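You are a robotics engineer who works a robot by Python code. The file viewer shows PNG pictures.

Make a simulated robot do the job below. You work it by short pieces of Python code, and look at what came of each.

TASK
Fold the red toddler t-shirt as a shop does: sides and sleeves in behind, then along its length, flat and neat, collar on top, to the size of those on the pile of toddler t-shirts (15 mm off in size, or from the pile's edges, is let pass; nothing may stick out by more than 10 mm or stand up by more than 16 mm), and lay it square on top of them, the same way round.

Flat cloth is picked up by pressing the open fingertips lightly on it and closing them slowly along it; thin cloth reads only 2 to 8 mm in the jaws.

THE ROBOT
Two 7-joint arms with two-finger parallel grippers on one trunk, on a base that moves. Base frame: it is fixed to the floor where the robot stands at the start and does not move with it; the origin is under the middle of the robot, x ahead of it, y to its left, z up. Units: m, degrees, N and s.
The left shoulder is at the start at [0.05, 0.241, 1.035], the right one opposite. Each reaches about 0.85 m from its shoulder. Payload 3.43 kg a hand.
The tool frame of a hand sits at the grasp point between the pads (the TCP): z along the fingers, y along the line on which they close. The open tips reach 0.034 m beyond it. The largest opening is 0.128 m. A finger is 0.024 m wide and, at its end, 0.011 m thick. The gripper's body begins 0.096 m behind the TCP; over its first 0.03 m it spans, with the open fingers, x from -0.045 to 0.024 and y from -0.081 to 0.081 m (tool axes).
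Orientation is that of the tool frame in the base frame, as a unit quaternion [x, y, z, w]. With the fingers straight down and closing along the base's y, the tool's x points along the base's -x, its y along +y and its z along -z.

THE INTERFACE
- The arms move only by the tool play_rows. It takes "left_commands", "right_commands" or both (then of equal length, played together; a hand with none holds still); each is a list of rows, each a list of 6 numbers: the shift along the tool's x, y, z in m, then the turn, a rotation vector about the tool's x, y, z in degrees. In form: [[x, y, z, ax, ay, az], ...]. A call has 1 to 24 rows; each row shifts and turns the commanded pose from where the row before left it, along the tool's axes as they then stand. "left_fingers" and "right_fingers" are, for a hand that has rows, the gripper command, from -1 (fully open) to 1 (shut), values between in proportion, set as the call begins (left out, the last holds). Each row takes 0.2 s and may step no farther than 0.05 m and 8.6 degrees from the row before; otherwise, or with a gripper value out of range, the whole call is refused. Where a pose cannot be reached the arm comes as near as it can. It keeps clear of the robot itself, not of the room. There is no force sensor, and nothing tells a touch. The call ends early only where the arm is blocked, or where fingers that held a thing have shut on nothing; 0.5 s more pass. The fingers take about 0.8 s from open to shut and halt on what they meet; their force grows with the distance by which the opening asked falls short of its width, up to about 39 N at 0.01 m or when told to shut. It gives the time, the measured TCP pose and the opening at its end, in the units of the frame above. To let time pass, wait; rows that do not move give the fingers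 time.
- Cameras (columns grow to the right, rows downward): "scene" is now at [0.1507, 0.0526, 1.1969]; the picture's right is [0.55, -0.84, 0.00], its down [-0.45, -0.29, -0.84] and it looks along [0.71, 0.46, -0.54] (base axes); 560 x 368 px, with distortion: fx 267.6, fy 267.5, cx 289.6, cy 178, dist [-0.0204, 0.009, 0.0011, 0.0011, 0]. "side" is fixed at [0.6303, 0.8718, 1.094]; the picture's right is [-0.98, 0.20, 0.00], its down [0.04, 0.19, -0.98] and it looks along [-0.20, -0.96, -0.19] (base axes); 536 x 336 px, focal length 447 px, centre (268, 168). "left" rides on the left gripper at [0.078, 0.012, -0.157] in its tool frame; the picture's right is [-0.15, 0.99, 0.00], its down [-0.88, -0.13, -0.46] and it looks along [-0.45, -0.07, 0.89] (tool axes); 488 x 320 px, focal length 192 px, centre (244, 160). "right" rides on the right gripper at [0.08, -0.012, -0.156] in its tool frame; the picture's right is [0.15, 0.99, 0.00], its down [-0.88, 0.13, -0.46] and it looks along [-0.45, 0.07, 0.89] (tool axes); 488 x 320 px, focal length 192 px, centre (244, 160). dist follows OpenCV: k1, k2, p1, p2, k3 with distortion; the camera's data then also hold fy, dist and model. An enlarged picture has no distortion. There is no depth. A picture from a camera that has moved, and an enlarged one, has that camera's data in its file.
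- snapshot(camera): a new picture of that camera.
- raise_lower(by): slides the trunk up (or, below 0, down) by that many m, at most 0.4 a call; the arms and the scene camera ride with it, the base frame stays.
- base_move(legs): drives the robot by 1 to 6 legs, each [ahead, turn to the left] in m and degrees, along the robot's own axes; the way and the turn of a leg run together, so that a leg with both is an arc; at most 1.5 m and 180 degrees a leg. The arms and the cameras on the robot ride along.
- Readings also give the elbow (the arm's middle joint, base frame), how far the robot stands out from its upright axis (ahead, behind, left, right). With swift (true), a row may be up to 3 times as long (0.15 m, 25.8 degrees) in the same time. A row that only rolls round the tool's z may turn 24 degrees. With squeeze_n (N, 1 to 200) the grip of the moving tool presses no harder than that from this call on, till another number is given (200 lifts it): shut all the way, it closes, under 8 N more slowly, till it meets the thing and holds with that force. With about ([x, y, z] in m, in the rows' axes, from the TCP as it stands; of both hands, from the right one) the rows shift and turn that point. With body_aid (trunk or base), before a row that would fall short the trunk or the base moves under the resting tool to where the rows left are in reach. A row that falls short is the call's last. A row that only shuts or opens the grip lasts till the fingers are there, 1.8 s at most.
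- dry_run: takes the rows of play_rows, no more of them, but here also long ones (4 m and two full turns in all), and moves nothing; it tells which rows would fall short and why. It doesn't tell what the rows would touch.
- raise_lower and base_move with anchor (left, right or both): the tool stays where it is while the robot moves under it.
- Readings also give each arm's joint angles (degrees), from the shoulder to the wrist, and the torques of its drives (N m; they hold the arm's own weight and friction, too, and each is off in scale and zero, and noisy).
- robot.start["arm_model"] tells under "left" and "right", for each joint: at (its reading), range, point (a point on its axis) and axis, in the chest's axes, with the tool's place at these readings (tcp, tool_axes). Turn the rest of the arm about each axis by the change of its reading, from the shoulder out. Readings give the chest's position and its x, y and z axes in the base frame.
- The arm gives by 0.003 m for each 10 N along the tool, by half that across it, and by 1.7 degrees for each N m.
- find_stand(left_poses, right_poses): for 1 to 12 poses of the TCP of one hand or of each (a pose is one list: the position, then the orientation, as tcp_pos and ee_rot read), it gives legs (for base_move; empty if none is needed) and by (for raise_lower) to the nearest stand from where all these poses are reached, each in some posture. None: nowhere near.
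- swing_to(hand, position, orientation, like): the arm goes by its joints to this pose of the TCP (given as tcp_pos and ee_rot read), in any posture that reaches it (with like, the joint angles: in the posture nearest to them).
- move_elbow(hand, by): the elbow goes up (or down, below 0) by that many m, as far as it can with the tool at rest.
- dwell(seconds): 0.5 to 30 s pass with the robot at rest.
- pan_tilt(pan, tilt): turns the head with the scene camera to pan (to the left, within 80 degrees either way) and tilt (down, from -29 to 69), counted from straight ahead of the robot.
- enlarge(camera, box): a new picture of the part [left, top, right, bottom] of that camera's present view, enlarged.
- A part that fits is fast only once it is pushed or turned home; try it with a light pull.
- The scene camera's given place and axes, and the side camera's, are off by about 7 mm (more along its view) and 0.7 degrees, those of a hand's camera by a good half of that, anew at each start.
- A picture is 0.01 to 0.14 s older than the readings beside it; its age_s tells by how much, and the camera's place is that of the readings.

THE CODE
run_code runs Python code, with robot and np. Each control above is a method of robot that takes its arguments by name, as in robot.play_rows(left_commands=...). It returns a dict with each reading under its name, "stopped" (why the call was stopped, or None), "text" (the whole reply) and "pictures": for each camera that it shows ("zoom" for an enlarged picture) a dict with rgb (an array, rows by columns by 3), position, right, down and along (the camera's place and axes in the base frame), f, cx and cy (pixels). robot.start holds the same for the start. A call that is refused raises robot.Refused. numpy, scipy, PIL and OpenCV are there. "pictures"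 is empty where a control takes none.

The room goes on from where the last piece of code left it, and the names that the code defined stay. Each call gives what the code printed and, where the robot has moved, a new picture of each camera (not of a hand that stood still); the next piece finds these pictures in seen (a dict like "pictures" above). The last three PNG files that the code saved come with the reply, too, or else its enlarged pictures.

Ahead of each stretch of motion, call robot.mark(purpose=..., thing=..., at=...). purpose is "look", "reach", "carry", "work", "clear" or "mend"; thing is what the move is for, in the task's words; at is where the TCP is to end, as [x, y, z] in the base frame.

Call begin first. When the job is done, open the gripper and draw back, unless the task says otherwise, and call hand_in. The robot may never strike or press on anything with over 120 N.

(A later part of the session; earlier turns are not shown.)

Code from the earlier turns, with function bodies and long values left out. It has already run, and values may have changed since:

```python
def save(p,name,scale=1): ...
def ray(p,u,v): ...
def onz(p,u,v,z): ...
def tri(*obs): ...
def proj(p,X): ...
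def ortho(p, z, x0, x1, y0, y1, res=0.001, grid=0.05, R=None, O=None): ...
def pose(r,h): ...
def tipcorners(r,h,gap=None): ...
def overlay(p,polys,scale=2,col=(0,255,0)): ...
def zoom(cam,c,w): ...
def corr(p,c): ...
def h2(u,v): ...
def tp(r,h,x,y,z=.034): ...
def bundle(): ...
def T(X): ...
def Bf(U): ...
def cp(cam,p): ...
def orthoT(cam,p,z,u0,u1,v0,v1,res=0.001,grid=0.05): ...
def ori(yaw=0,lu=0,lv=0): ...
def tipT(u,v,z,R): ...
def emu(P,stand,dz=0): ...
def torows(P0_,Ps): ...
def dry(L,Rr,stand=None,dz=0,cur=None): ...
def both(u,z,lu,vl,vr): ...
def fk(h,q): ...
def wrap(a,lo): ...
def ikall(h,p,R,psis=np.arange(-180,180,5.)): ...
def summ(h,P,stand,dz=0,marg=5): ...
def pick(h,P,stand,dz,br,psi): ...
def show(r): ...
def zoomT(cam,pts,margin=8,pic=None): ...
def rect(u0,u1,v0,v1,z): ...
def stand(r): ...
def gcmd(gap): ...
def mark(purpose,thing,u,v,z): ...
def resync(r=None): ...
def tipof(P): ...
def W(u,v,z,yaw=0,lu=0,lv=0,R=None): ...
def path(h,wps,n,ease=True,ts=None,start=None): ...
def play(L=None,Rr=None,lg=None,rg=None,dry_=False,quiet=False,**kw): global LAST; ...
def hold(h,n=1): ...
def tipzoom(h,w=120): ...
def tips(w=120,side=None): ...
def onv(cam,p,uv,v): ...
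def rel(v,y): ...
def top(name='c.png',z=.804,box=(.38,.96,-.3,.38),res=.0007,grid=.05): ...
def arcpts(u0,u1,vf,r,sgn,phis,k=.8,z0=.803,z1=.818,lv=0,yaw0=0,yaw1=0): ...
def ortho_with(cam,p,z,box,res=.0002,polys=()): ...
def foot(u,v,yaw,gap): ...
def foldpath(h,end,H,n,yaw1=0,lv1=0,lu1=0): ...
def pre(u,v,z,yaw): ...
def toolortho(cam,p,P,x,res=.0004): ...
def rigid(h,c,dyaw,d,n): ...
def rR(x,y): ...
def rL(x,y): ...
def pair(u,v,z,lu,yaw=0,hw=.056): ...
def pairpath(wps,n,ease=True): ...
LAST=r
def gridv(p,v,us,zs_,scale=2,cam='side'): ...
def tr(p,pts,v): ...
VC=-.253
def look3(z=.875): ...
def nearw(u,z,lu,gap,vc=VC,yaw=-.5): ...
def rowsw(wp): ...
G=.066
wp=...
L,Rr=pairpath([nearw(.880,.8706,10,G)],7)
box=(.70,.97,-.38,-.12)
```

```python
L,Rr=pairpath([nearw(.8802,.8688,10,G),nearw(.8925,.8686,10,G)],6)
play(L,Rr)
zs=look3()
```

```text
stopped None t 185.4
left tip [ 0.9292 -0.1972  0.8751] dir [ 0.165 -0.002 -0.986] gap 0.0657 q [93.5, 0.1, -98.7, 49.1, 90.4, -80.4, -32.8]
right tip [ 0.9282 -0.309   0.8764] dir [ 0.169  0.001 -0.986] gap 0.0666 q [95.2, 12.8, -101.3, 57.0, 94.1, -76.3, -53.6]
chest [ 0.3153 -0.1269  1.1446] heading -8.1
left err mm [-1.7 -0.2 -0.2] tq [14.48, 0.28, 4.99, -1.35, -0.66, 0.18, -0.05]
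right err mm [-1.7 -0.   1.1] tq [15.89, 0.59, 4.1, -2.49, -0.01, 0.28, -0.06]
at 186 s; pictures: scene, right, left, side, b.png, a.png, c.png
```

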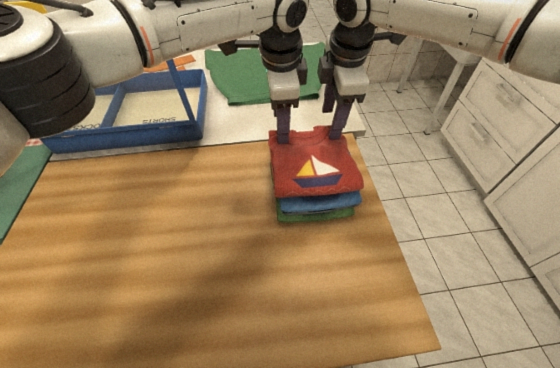

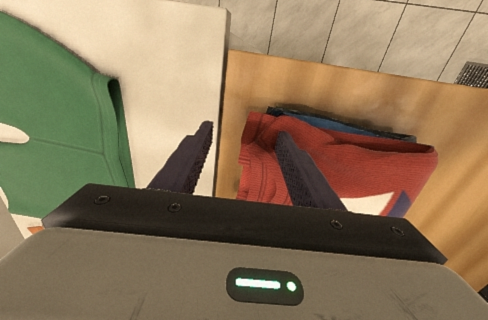

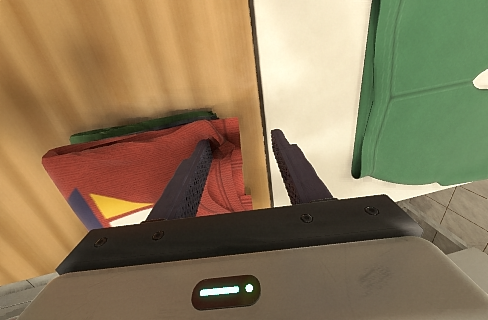

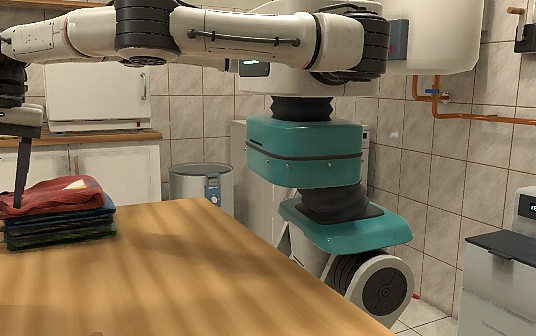

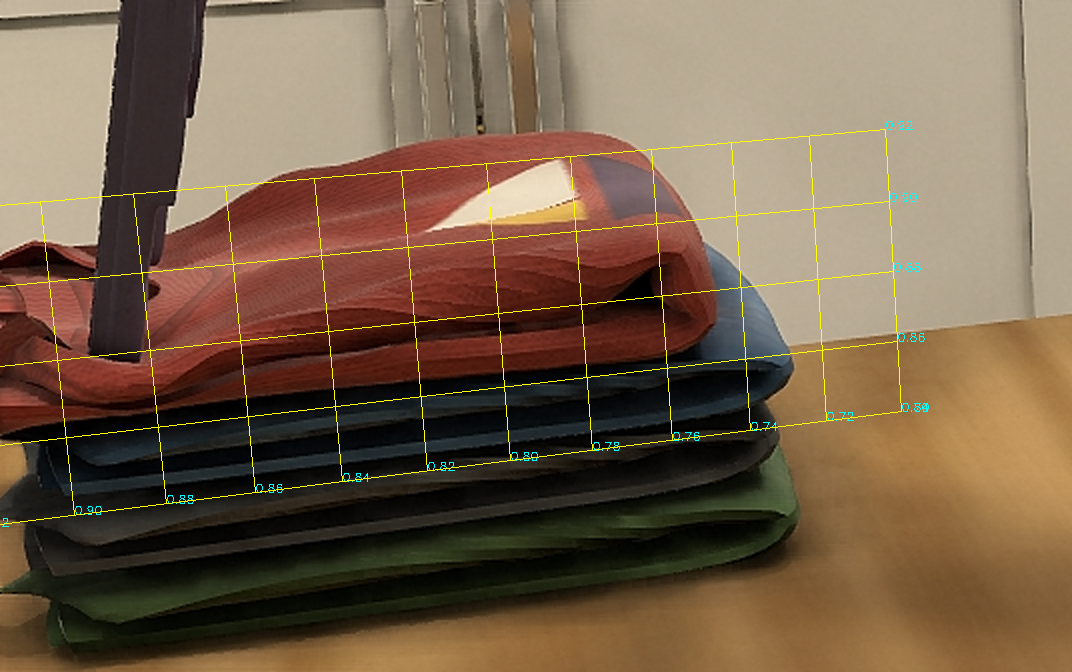

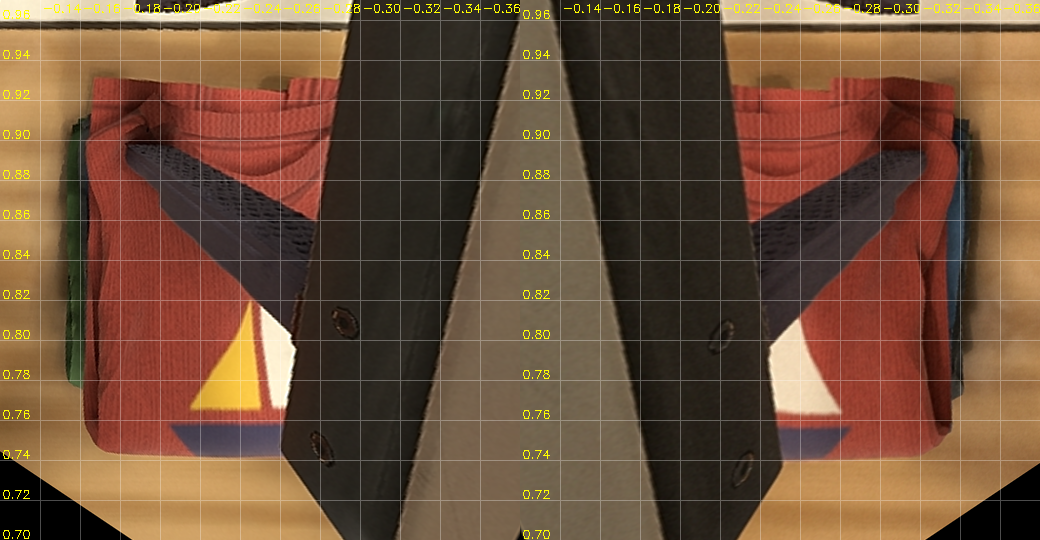

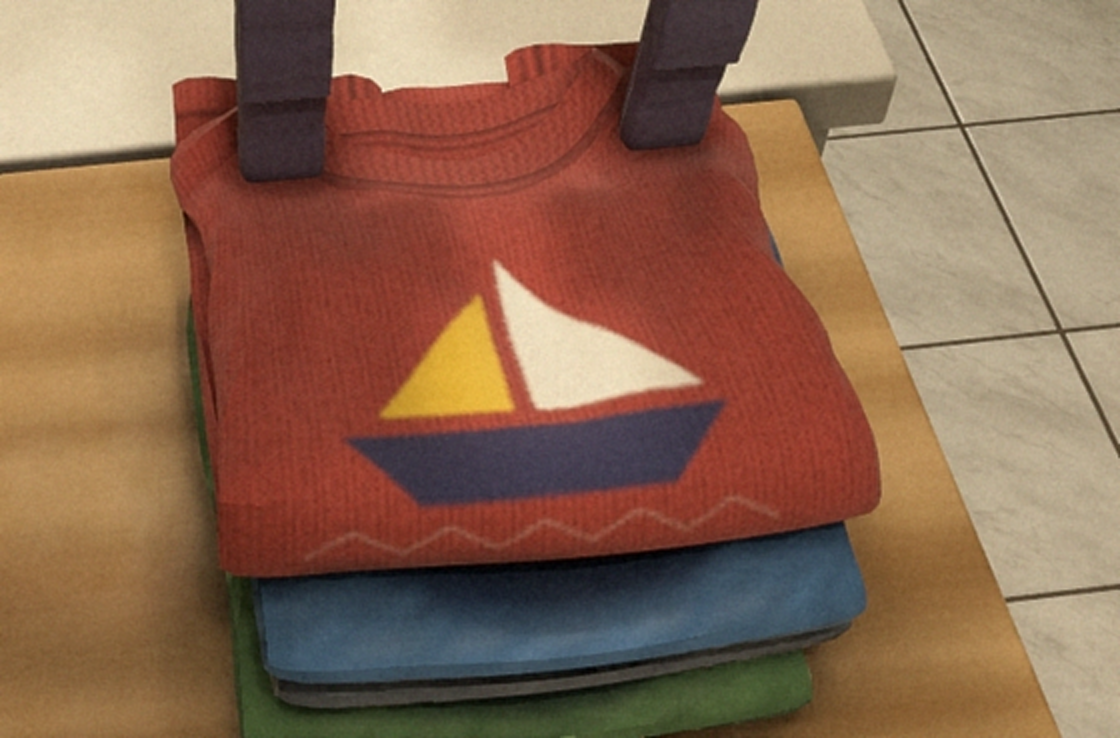

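```python
def ppath(wps,n,ease=True):
    "like pairpath, waypoints (u,v,z,lu,yaw,hw)"
    return pairpath(wps,n,ease)
mark('reach','far edge of the red t-shirt, to push it square on the pile',.958,-.2515,.89)
c=nearw(.8925,.8686,10,G)
L,Rr=pairpath([(c[0],VC,c[2]+.012,10,-.5,.056),(c[0]+.004,VC,c[2]+.026,11,-.5,.058)],3)
play(L,Rr,quiet=True)
L,Rr=pairpath([(.950,-.252,.902,12,0,.068),(.960,-.2515,.888,13,0,.0755)],5)
play(L,Rr,dry_=True)
play(L,Rr,lg=.014,rg=.014)
zs=look3(.868)
```

```text
left max step 0.0096 0.6
right max step 0.0094 0.6
every row is in reach
stopped None t 188.0
left tip [ 0.9588 -0.1759  0.8875] dir [ 0.22   0.001 -0.976] gap 0.03 q [94.1, 2.2, -98.0, 48.0, 87.9, -79.4, -35.3]
right tip [ 0.9589 -0.3276  0.8887] dir [ 0.223  0.003 -0.975] gap 0.0303 q [95.4, 11.6, -101.1, 50.1, 94.1, -74.5, -59.5]
chest [ 0.3155 -0.127   1.1451] heading -8.1
left err mm [-1.2  0.1 -0.5] tq [15.72, 0.34, 5.43, -1.08, -0.35, 0.04, -0.05]
right err mm [-1.1 -0.6  0.7] tq [16.61, 1.18, 4.07, -2.18, 0.12, 0.1, 0.01]
at 188 s; pictures: scene, right, left, side, b.png, a.png, c.png
```

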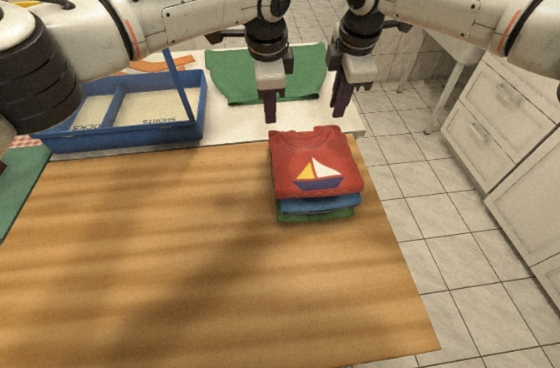

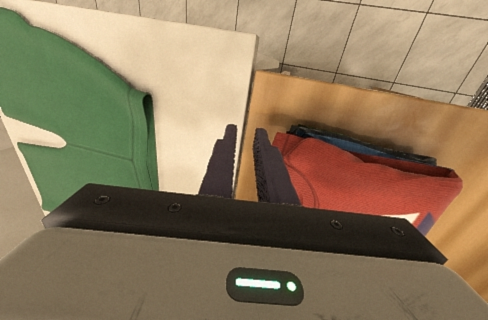

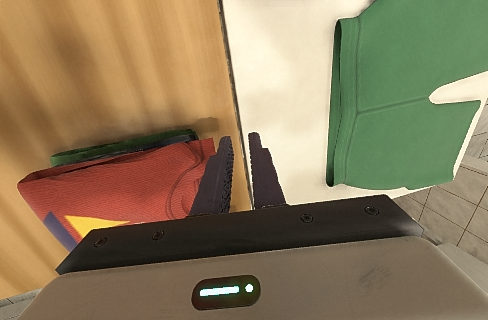

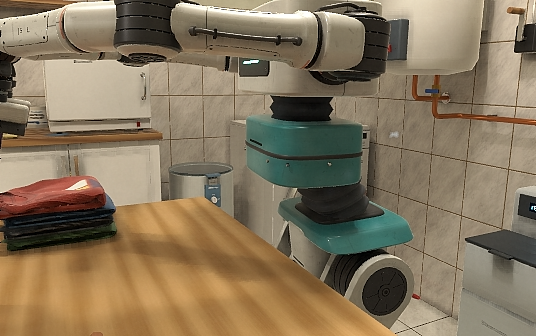

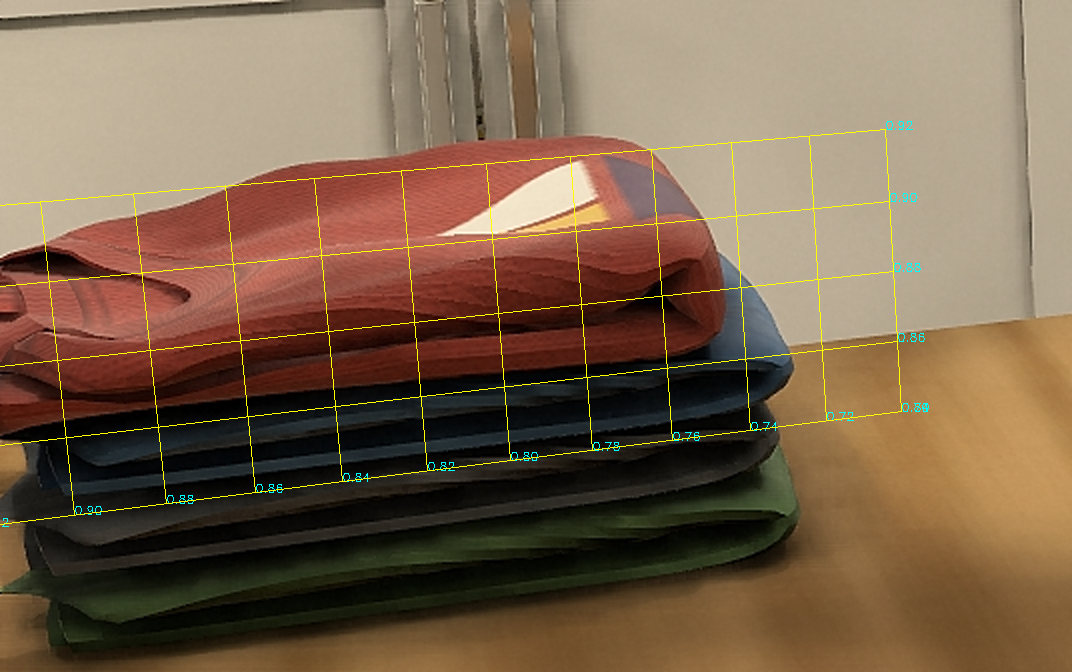

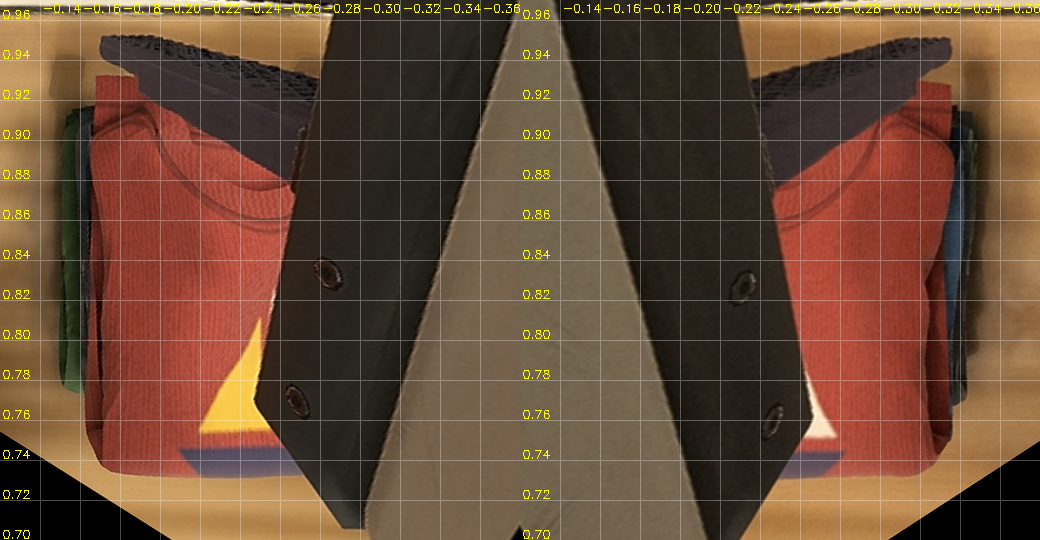

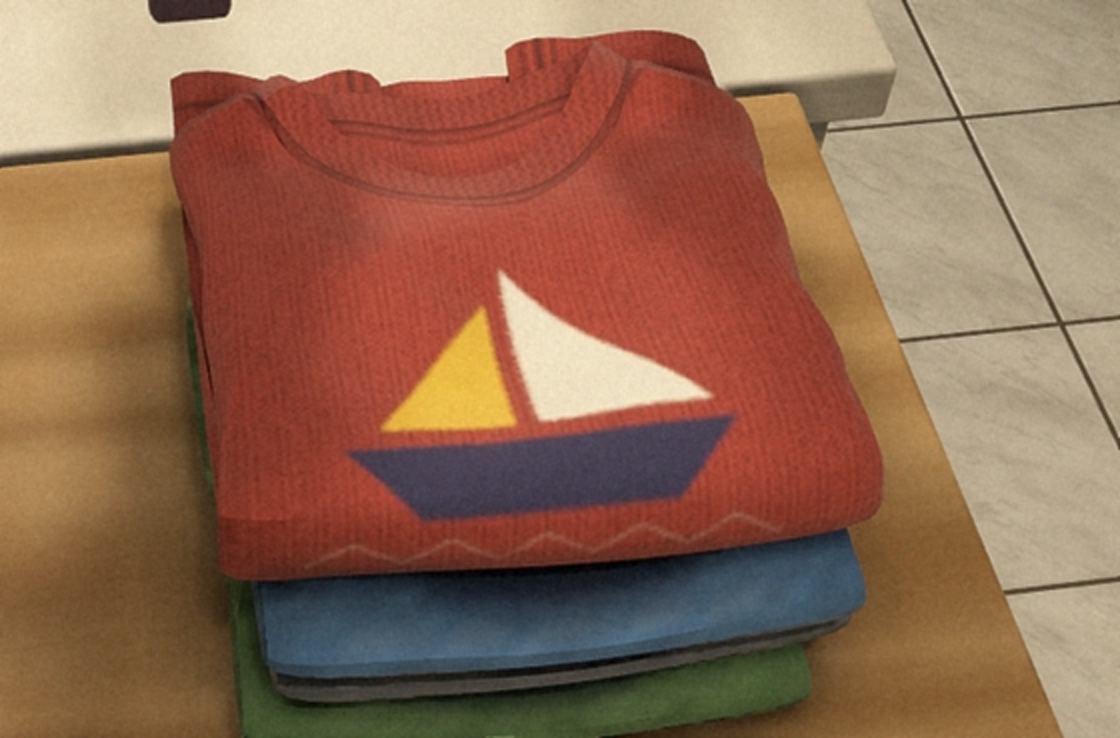

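```python
pl=zoomT('left',rect(.90,.97,-.15,-.20,.87),0);pr=zoomT('right',rect(.90,.97,-.305,-.355,.87),0)
ps=zoomT('scene',rect(.89,.97,-.35,-.15,.87),0)
save(np.hstack([pl['rgb'],pr['rgb']]),'a.png');save(ps,'c.png',2)
z1=zoomT('side',[[.85,-.16,.82],[.925,-.16,.82],[.85,-.16,.89]],4);save(z1,'b.png',2)
```

```text
at 188 s; pictures: a.png, c.png, b.png
```

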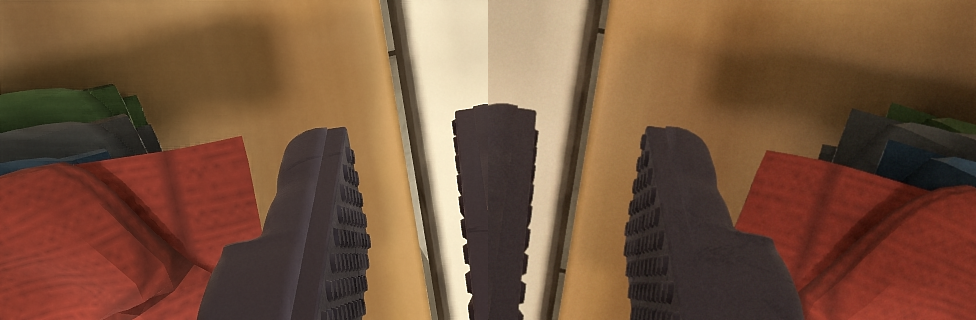

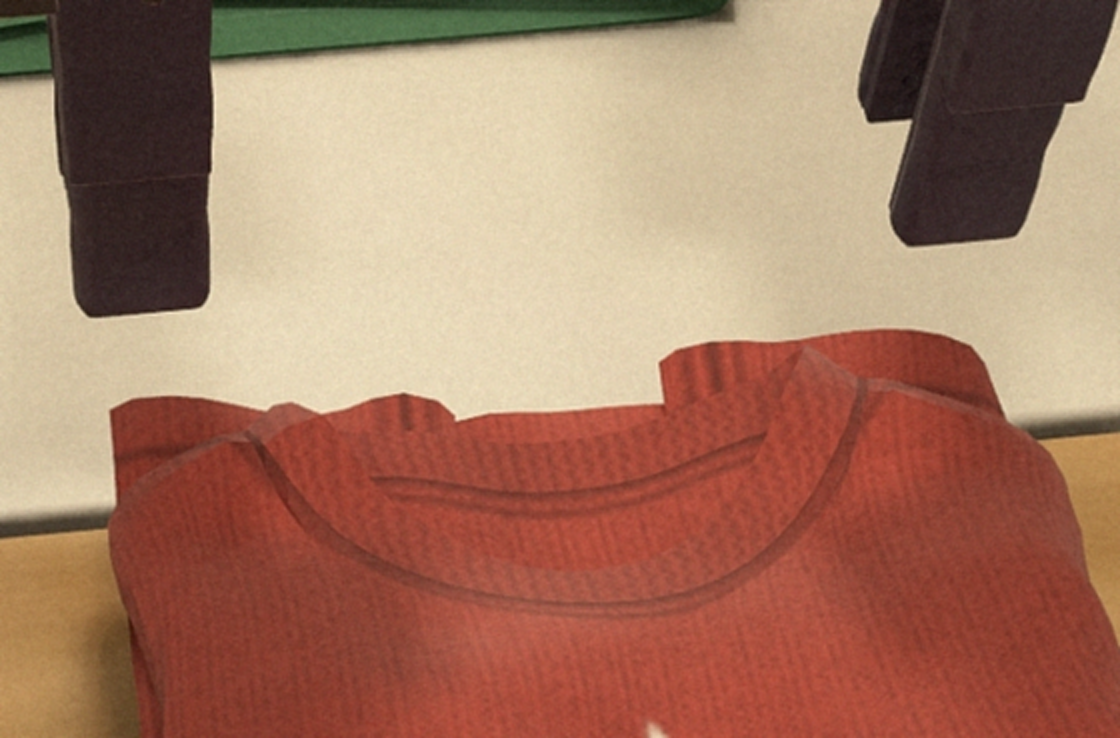

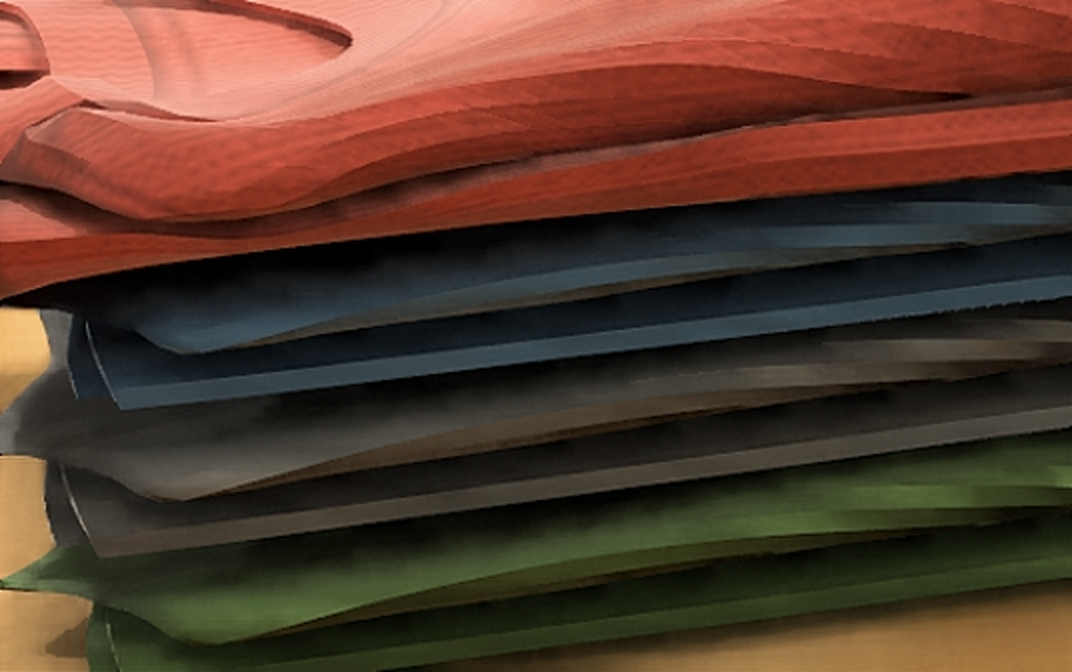

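```python
H2=lambda x,y:((x+.5)/2-.5,(y+.5)/2-.5)
for nm,a,b in(('L',(cp('scene',ps),*H2(111,409)),(cp('left',pl),242,136)),('R',(cp('scene',ps),*H2(984,361)),(cp('right',pr),768-488,151))):
    X,e=tri(a,b);print(nm,T(X).round(4),np.round(e,4))
def onz(cam,p,uv,z):
    o,d=ray(cp(cam,p),*uv);o=T(o);d=T(d);return o+d*(z-o[2])/d[2]
print('left finger outer/inner/far inner',[onz('left',pl,uv,z).round(4) for uv,z in(((296,134),.885),((345,128),.886),((456,112),.890))])
print('right',[onz('right',pr,(x-488,y),z).round(4) for (x,y),z in(((698,134),.886),((648,128),.887),((532,110),.891))])
print(onz('scene',ps,H2(75,316),.8845).round(4),onz('scene',ps,H2(208,306),.8845).round(4))
print(tr(z1,[(5,302),(60,287),(130,272),(300,245),(600,213),(1000,175)],-.167).round(4))
```

```text
L [ 0.9326 -0.1674  0.8669] [0.0011 0.0011]
R [ 0.927  -0.3335  0.8636] [0.0001 0.0001]
left finger outer/inner/far inner [array([ 0.9418, -0.1642,  0.885 ]), array([ 0.9504, -0.1647,  0.886 ]), array([ 0.9697, -0.1649,  0.89  ])]
right [array([ 0.9395, -0.3409,  0.886 ]), array([ 0.9483, -0.3404,  0.887 ]), array([ 0.9684, -0.3404,  0.891 ])]
[ 0.9383 -0.1614  0.8845] [ 0.9379 -0.1859  0.8845]
[[ 0.9132 -0.167   0.8621]
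 [ 0.9068 -0.167   0.8633]
 [ 0.8985 -0.167   0.8642]
 [ 0.8784 -0.167   0.8653]
 [ 0.8419 -0.167   0.8651]
 [ 0.7908 -0.167   0.864 ]]
at 188 s; pictures: none, as the robot has not moved
```

```python
def pushw(u,z,vc=-.2510,lu=12,yaw=-1,hw=.0745):
    a=np.radians(lu);return (u+.018*np.cos(a),vc,z+.018*np.sin(a),lu,yaw,hw)
mark('work','push the red t-shirt back square on the pile',.921,-.253,.868)
L,Rr=pairpath([pushw(.940,.866),pushw(.937,.858),pushw(.930,.858),pushw(.919,.862,-.2518)],11)
play(L,Rr)
zs=look3(.868)
```

```text
stopped None t 190.9
left tip [ 0.9374 -0.1773  0.865 ] dir [ 0.211 -0.003 -0.977] gap 0.0141 q [93.0, 4.8, -100.0, 55.8, 87.4, -77.4, -30.8]
right tip [ 0.9339 -0.3267  0.8662] dir [ 0.209  0.    -0.978] gap 0.0144 q [94.1, 16.0, -101.7, 60.0, 91.5, -73.0, -52.7]
chest [ 0.3156 -0.1269  1.1464] heading -8.1
left err mm [-0.5  0.  -0.8] tq [15.26, -0.96, 6.1, -1.32, -0.07, -0.1, -0.1]
right err mm [-1.4 -0.4  0.5] tq [16.71, 0.75, 4.44, -2.56, 0.09, 0.04, -0.05]
at 191 s; pictures: scene, right, left, side, b.png, a.png, c.png
```

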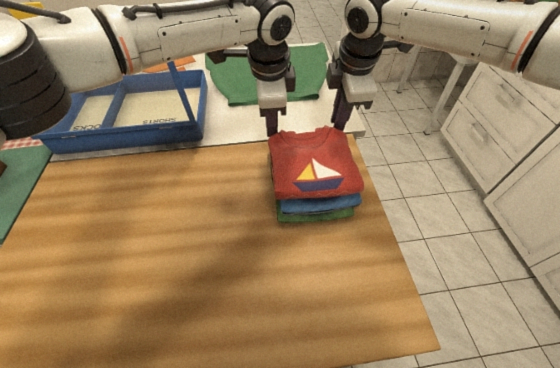

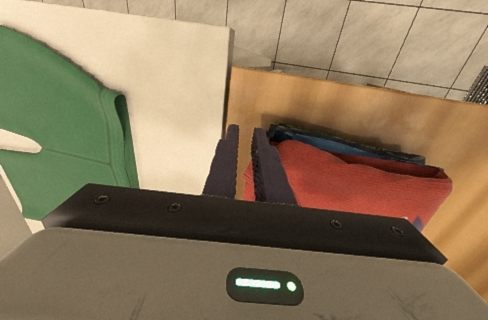

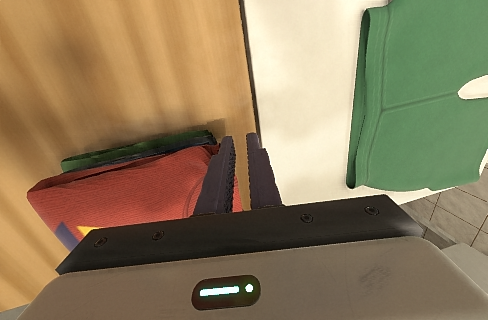

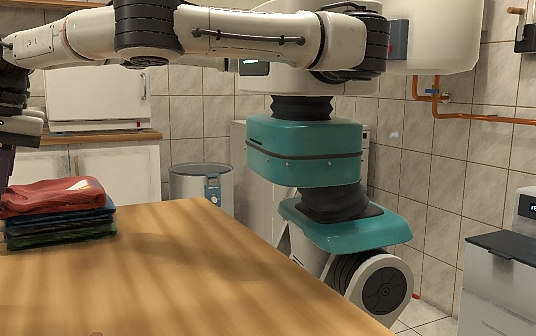

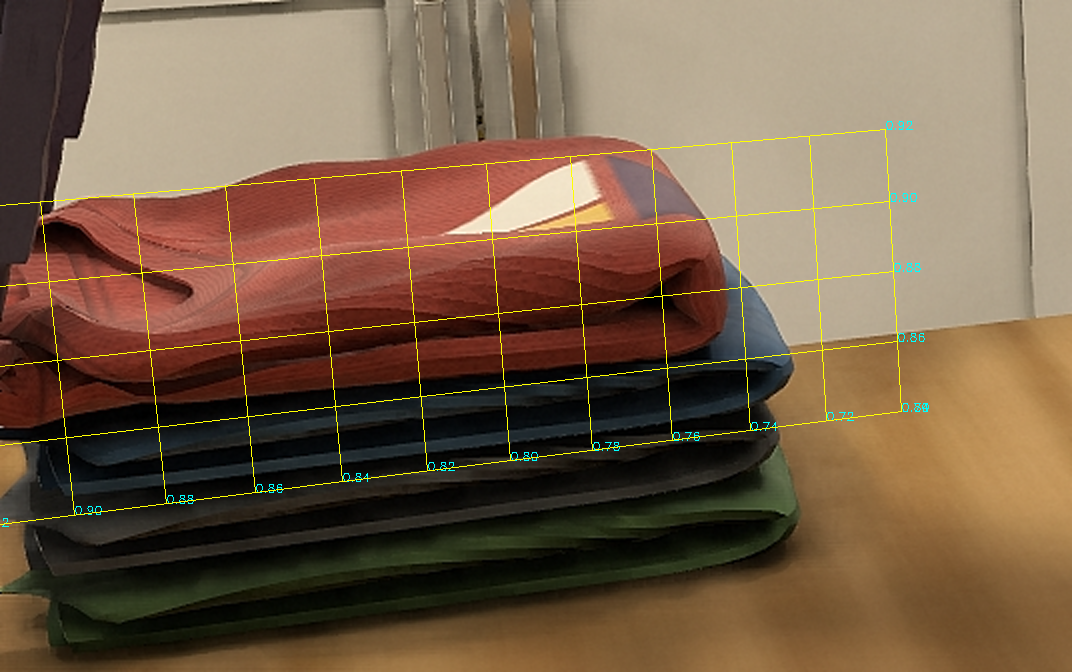

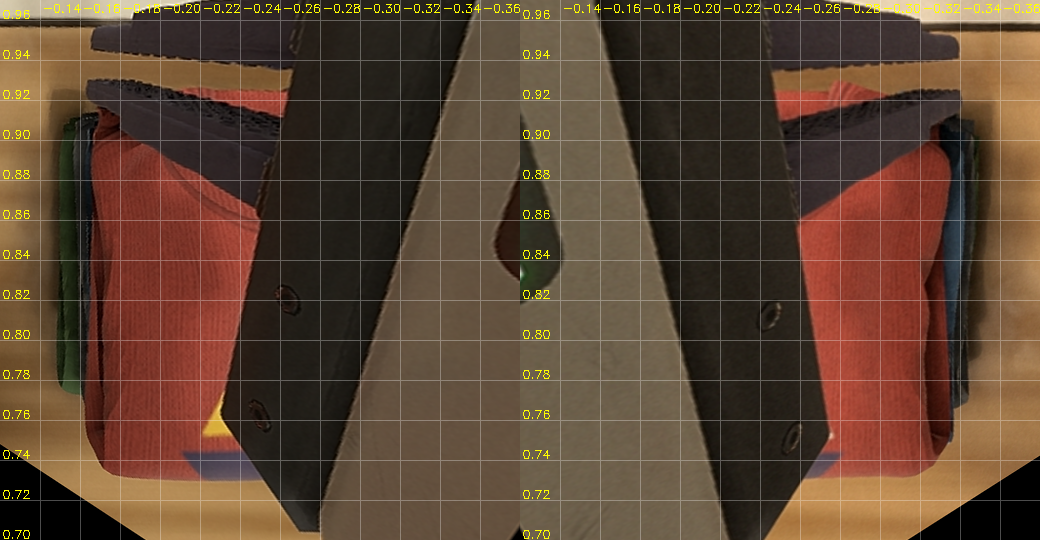

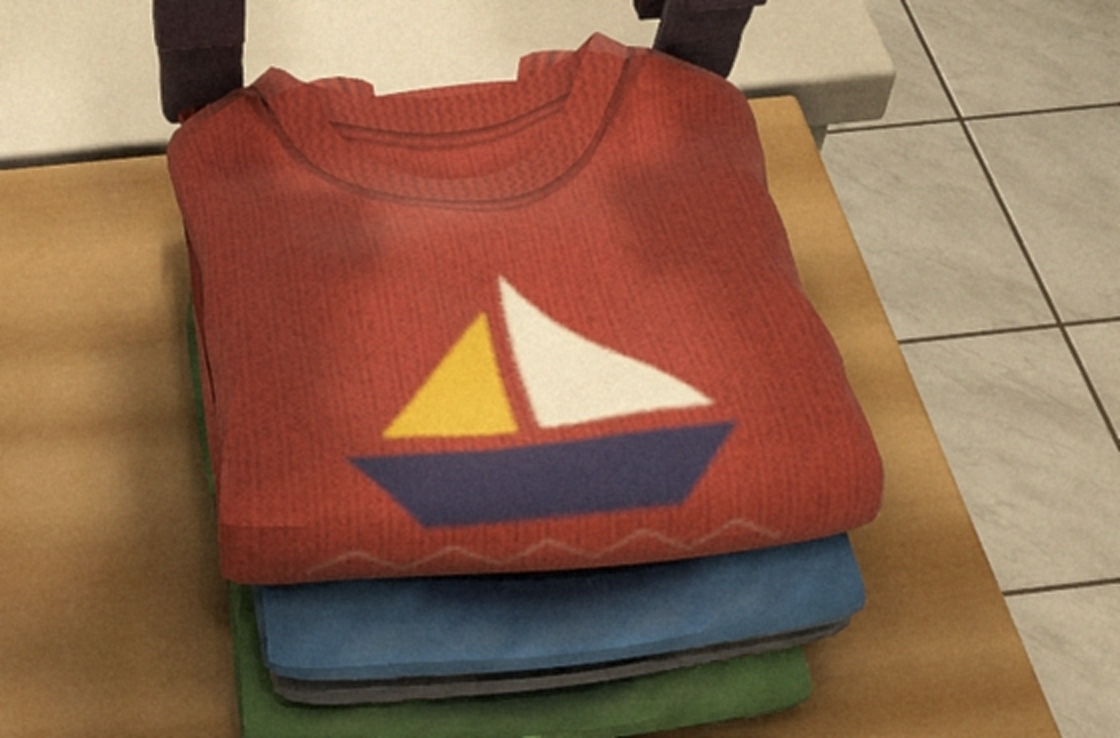

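```python
VC=-.2495;HW=.069
mark('reach','fold end of the red t-shirt, to pull it square on the pile',.756,VC,.872)
L,Rr=pairpath([(.951,-.2518,.872,12,-1,.0745),(.945,-.251,.912,12,-.5,.074),(.86,VC,.938,13,0,.071),(.775,VC,.930,14,0,HW),(.756,VC,.912,14,0,HW)],14)
play(L,Rr,dry_=True)
play(L[:4],Rr[:4],quiet=True) if False else None
play(L,Rr)
zs=look3(.868)
```

```text
left max step 0.0347 0.4
right max step 0.0345 0.4
every row is in reach
stopped None t 194.9
left tip [ 0.7559 -0.18    0.9122] dir [ 0.24  -0.003 -0.971] gap 0.0141 q [103.9, 14.0, -99.2, 103.7, 87.9, -82.9, 7.8]
right tip [ 0.7543 -0.3189  0.9125] dir [ 0.241 -0.    -0.971] gap 0.0144 q [106.3, 38.3, -103.3, 114.5, 87.4, -76.7, -21.9]
chest [ 0.3157 -0.1269  1.145 ] heading -8.1
left err mm [-0.1  0.5  0.2] tq [11.46, -0.24, 7.54, -1.66, -0.2, -0.26, -0.04]
right err mm [-1.7 -0.4  0.5] tq [12.08, -0.34, 5.16, -2.72, -0.02, 0.06, -0.03]
at 195 s; pictures: scene, right, left, side, b.png, a.png, c.png
```

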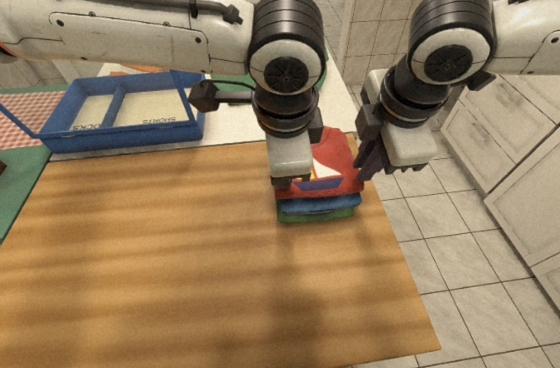

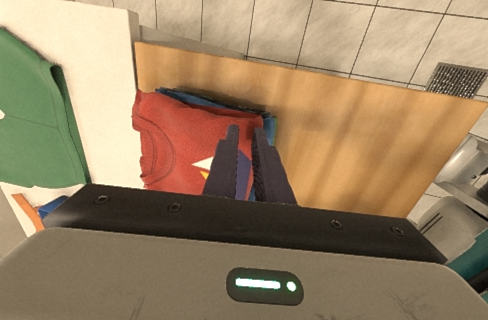

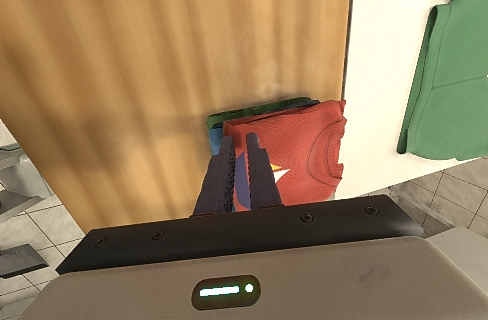

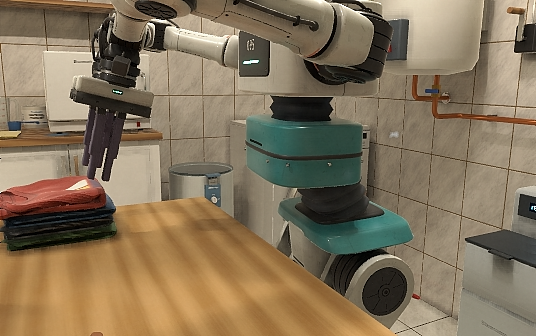

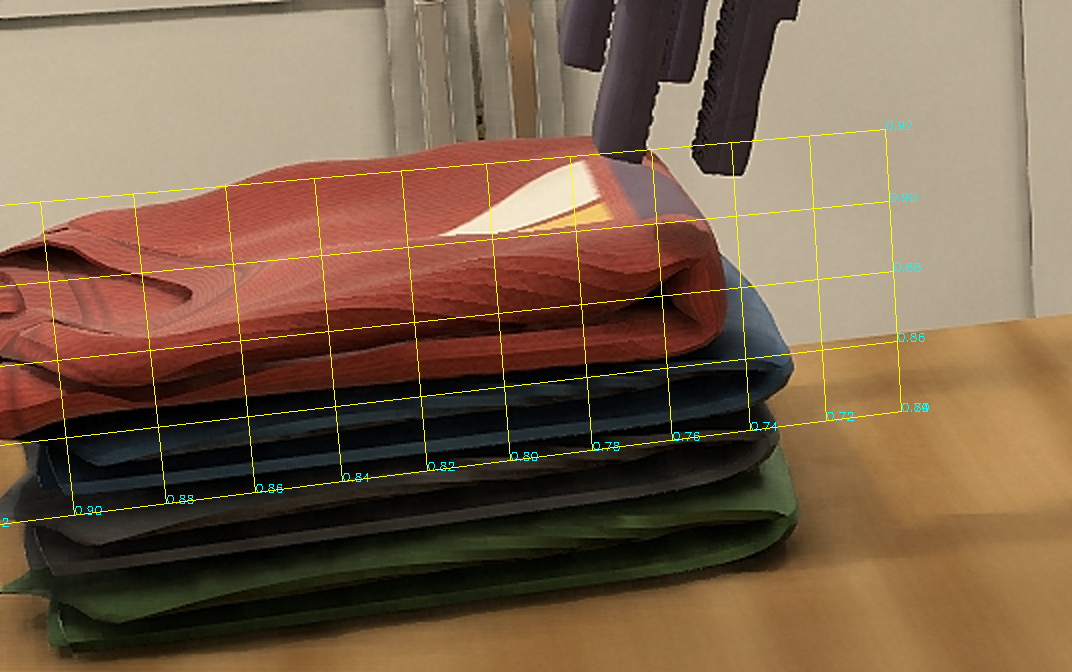

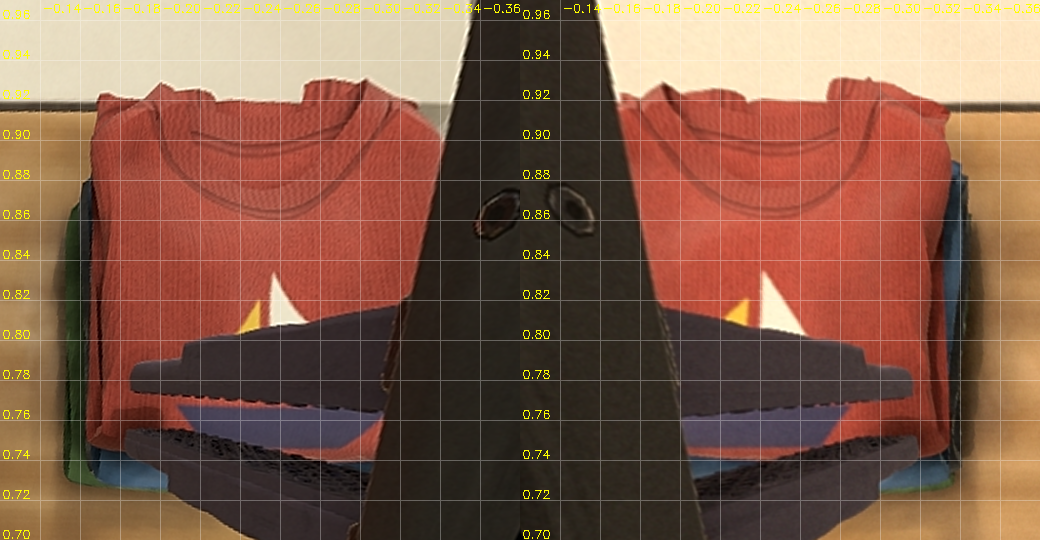

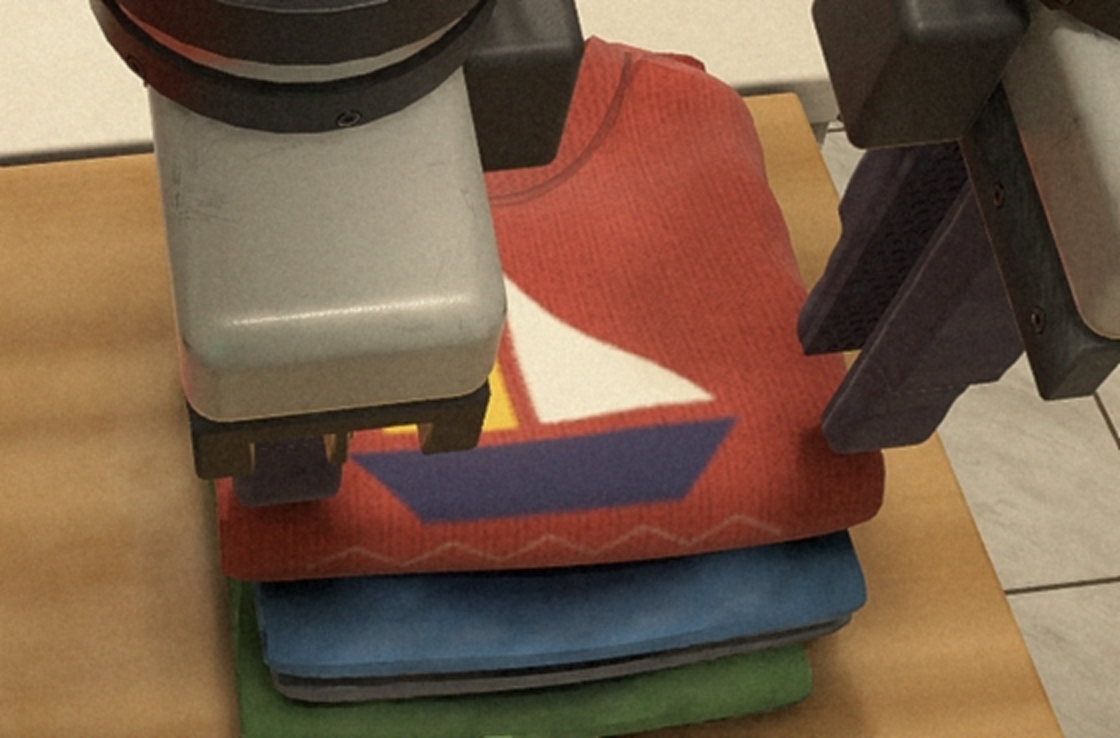

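```python
zz=[.9115,.910,.907,.900,.891,.883,.877,.8735,.8725]
L,Rr=rowsw([(.7565,VC,z,14,0,HW) for z in zz])
play(L,Rr,lg=.034,rg=.034)
def look4(z=.868):
    zs=zoomT('side',[[.70,-.16,.83],[.94,-.16,.83],[.70,-.16,.92],[.94,-.33,.92]],4)
    save(gridv(zs,-.168,np.arange(.70,.921,.02),np.arange(.84,.921,.02)),'b.png')
    ims=[];zz=[]
    for h,s in(('left',1),('right',-1)):
        p=zoomT(h,rect(*box,z),0)
        ims.append(orthoT(h,p,z,*box,res=.0005,grid=.02))
        t=tipof(pose(LAST,h))[0]
        zz.append(zoomT(h,rect(t[0]-.045,t[0]+.045,t[1]-.02,t[1]+.03*s,t[2]),0)['rgb'])
    save(np.hstack(ims),'a.png');save(np.hstack(zz),'c.png')
    return zs
zs=look4()
```

```text
stopped None t 197.5
left tip [ 0.7563 -0.1806  0.8726] dir [ 0.24  -0.003 -0.971] gap 0.0339 q [100.0, 13.5, -102.2, 103.8, 83.2, -80.1, 9.4]
right tip [ 0.7552 -0.3191  0.8727] dir [ 0.241 -0.    -0.971] gap 0.0345 q [102.8, 37.7, -106.7, 114.5, 82.4, -72.7, -20.1]
chest [ 0.3155 -0.127   1.1444] heading -8.1
left err mm [-0.2 -0.1  0.1] tq [11.36, -0.27, 7.22, -1.44, -0.31, -0.2, -0.15]
right err mm [-1.3 -0.6  0.2] tq [11.67, 0.43, 4.91, -2.4, -0.04, 0.05, -0.1]
at 198 s; pictures: scene, right, left, side, b.png, a.png, c.png
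```

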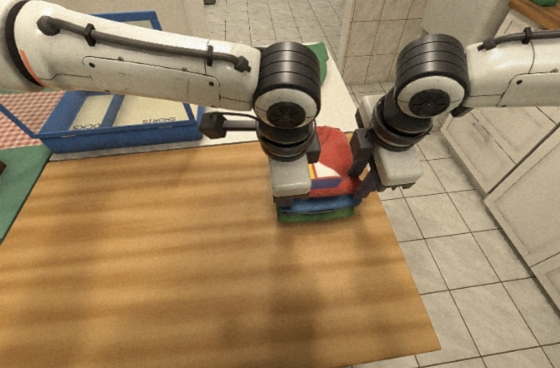

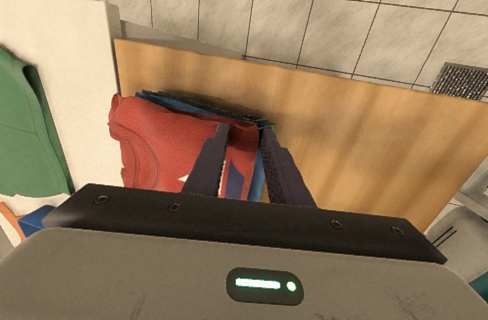

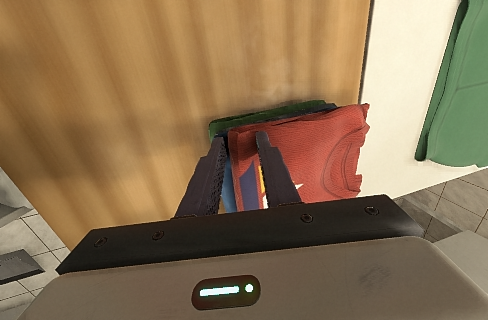

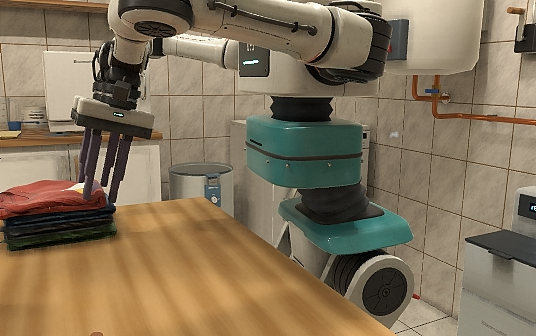

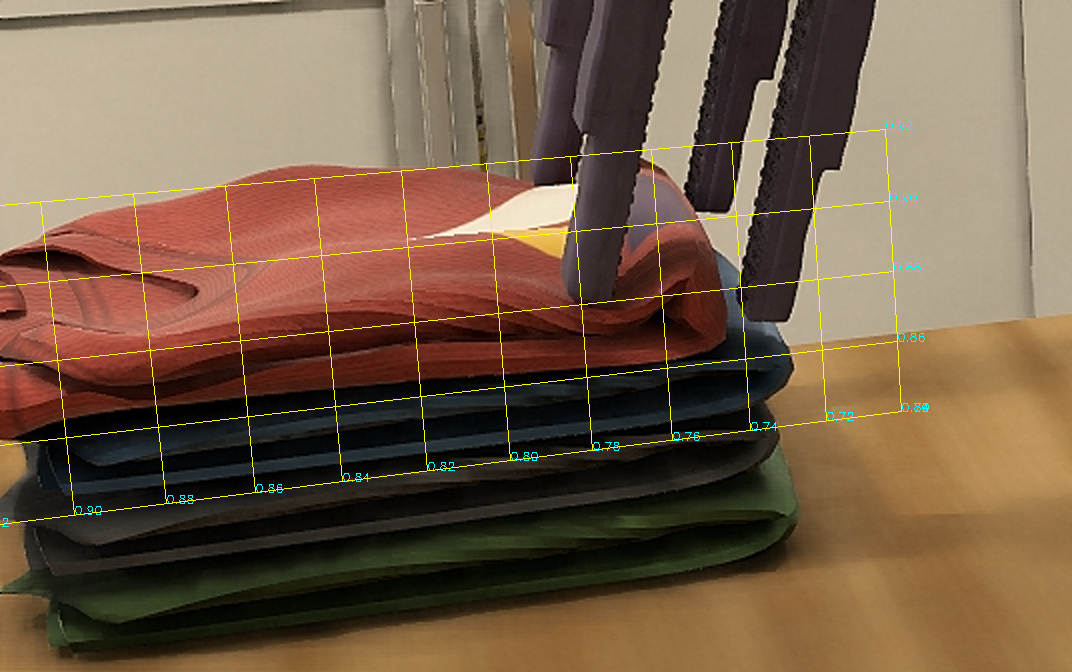

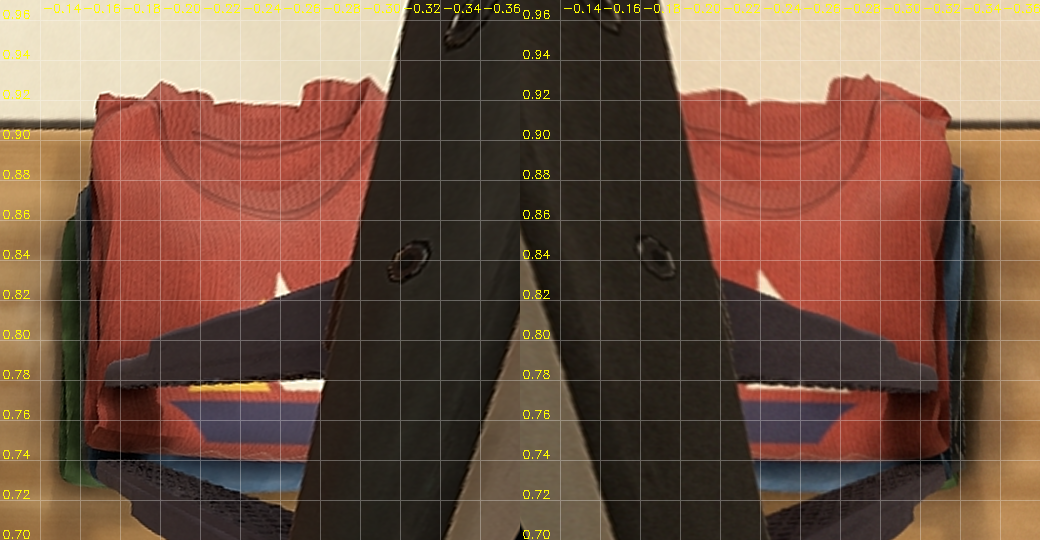

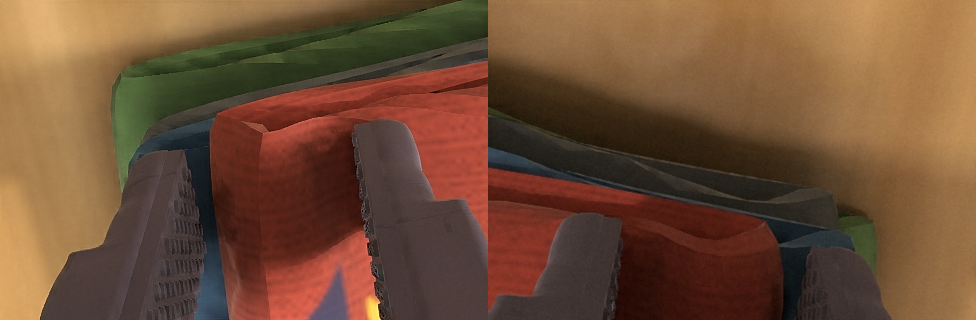

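```python
L,Rr=rowsw([(.7565,VC,.871,14,0,HW)]*6)
play(L,Rr,lg=.008,rg=.008,squeeze_n=12)
zs=look4()
```

```text
stopped None t 199.5
left tip [ 0.7555 -0.1807  0.872 ] dir [ 0.245  0.003 -0.969] gap 0.0117 q [100.0, 13.1, -102.3, 103.8, 83.0, -80.3, 9.6]
right tip [ 0.7549 -0.3188  0.8718] dir [ 0.244  0.002 -0.97 ] gap 0.012 q [102.7, 37.8, -106.8, 114.7, 82.0, -72.6, -19.9]
chest [ 0.3153 -0.1269  1.1445] heading -8.1
left err mm [-1.  -0.2  1. ] tq [11.5, 0.45, 6.0, -1.69, -0.2, -0.36, -0.07]
right err mm [-1.6 -0.3  0.8] tq [11.79, 0.82, 4.73, -2.11, 0.01, -0.09, -0.02]
at 200 s; pictures: scene, right, left, side, b.png, a.png, c.png
```

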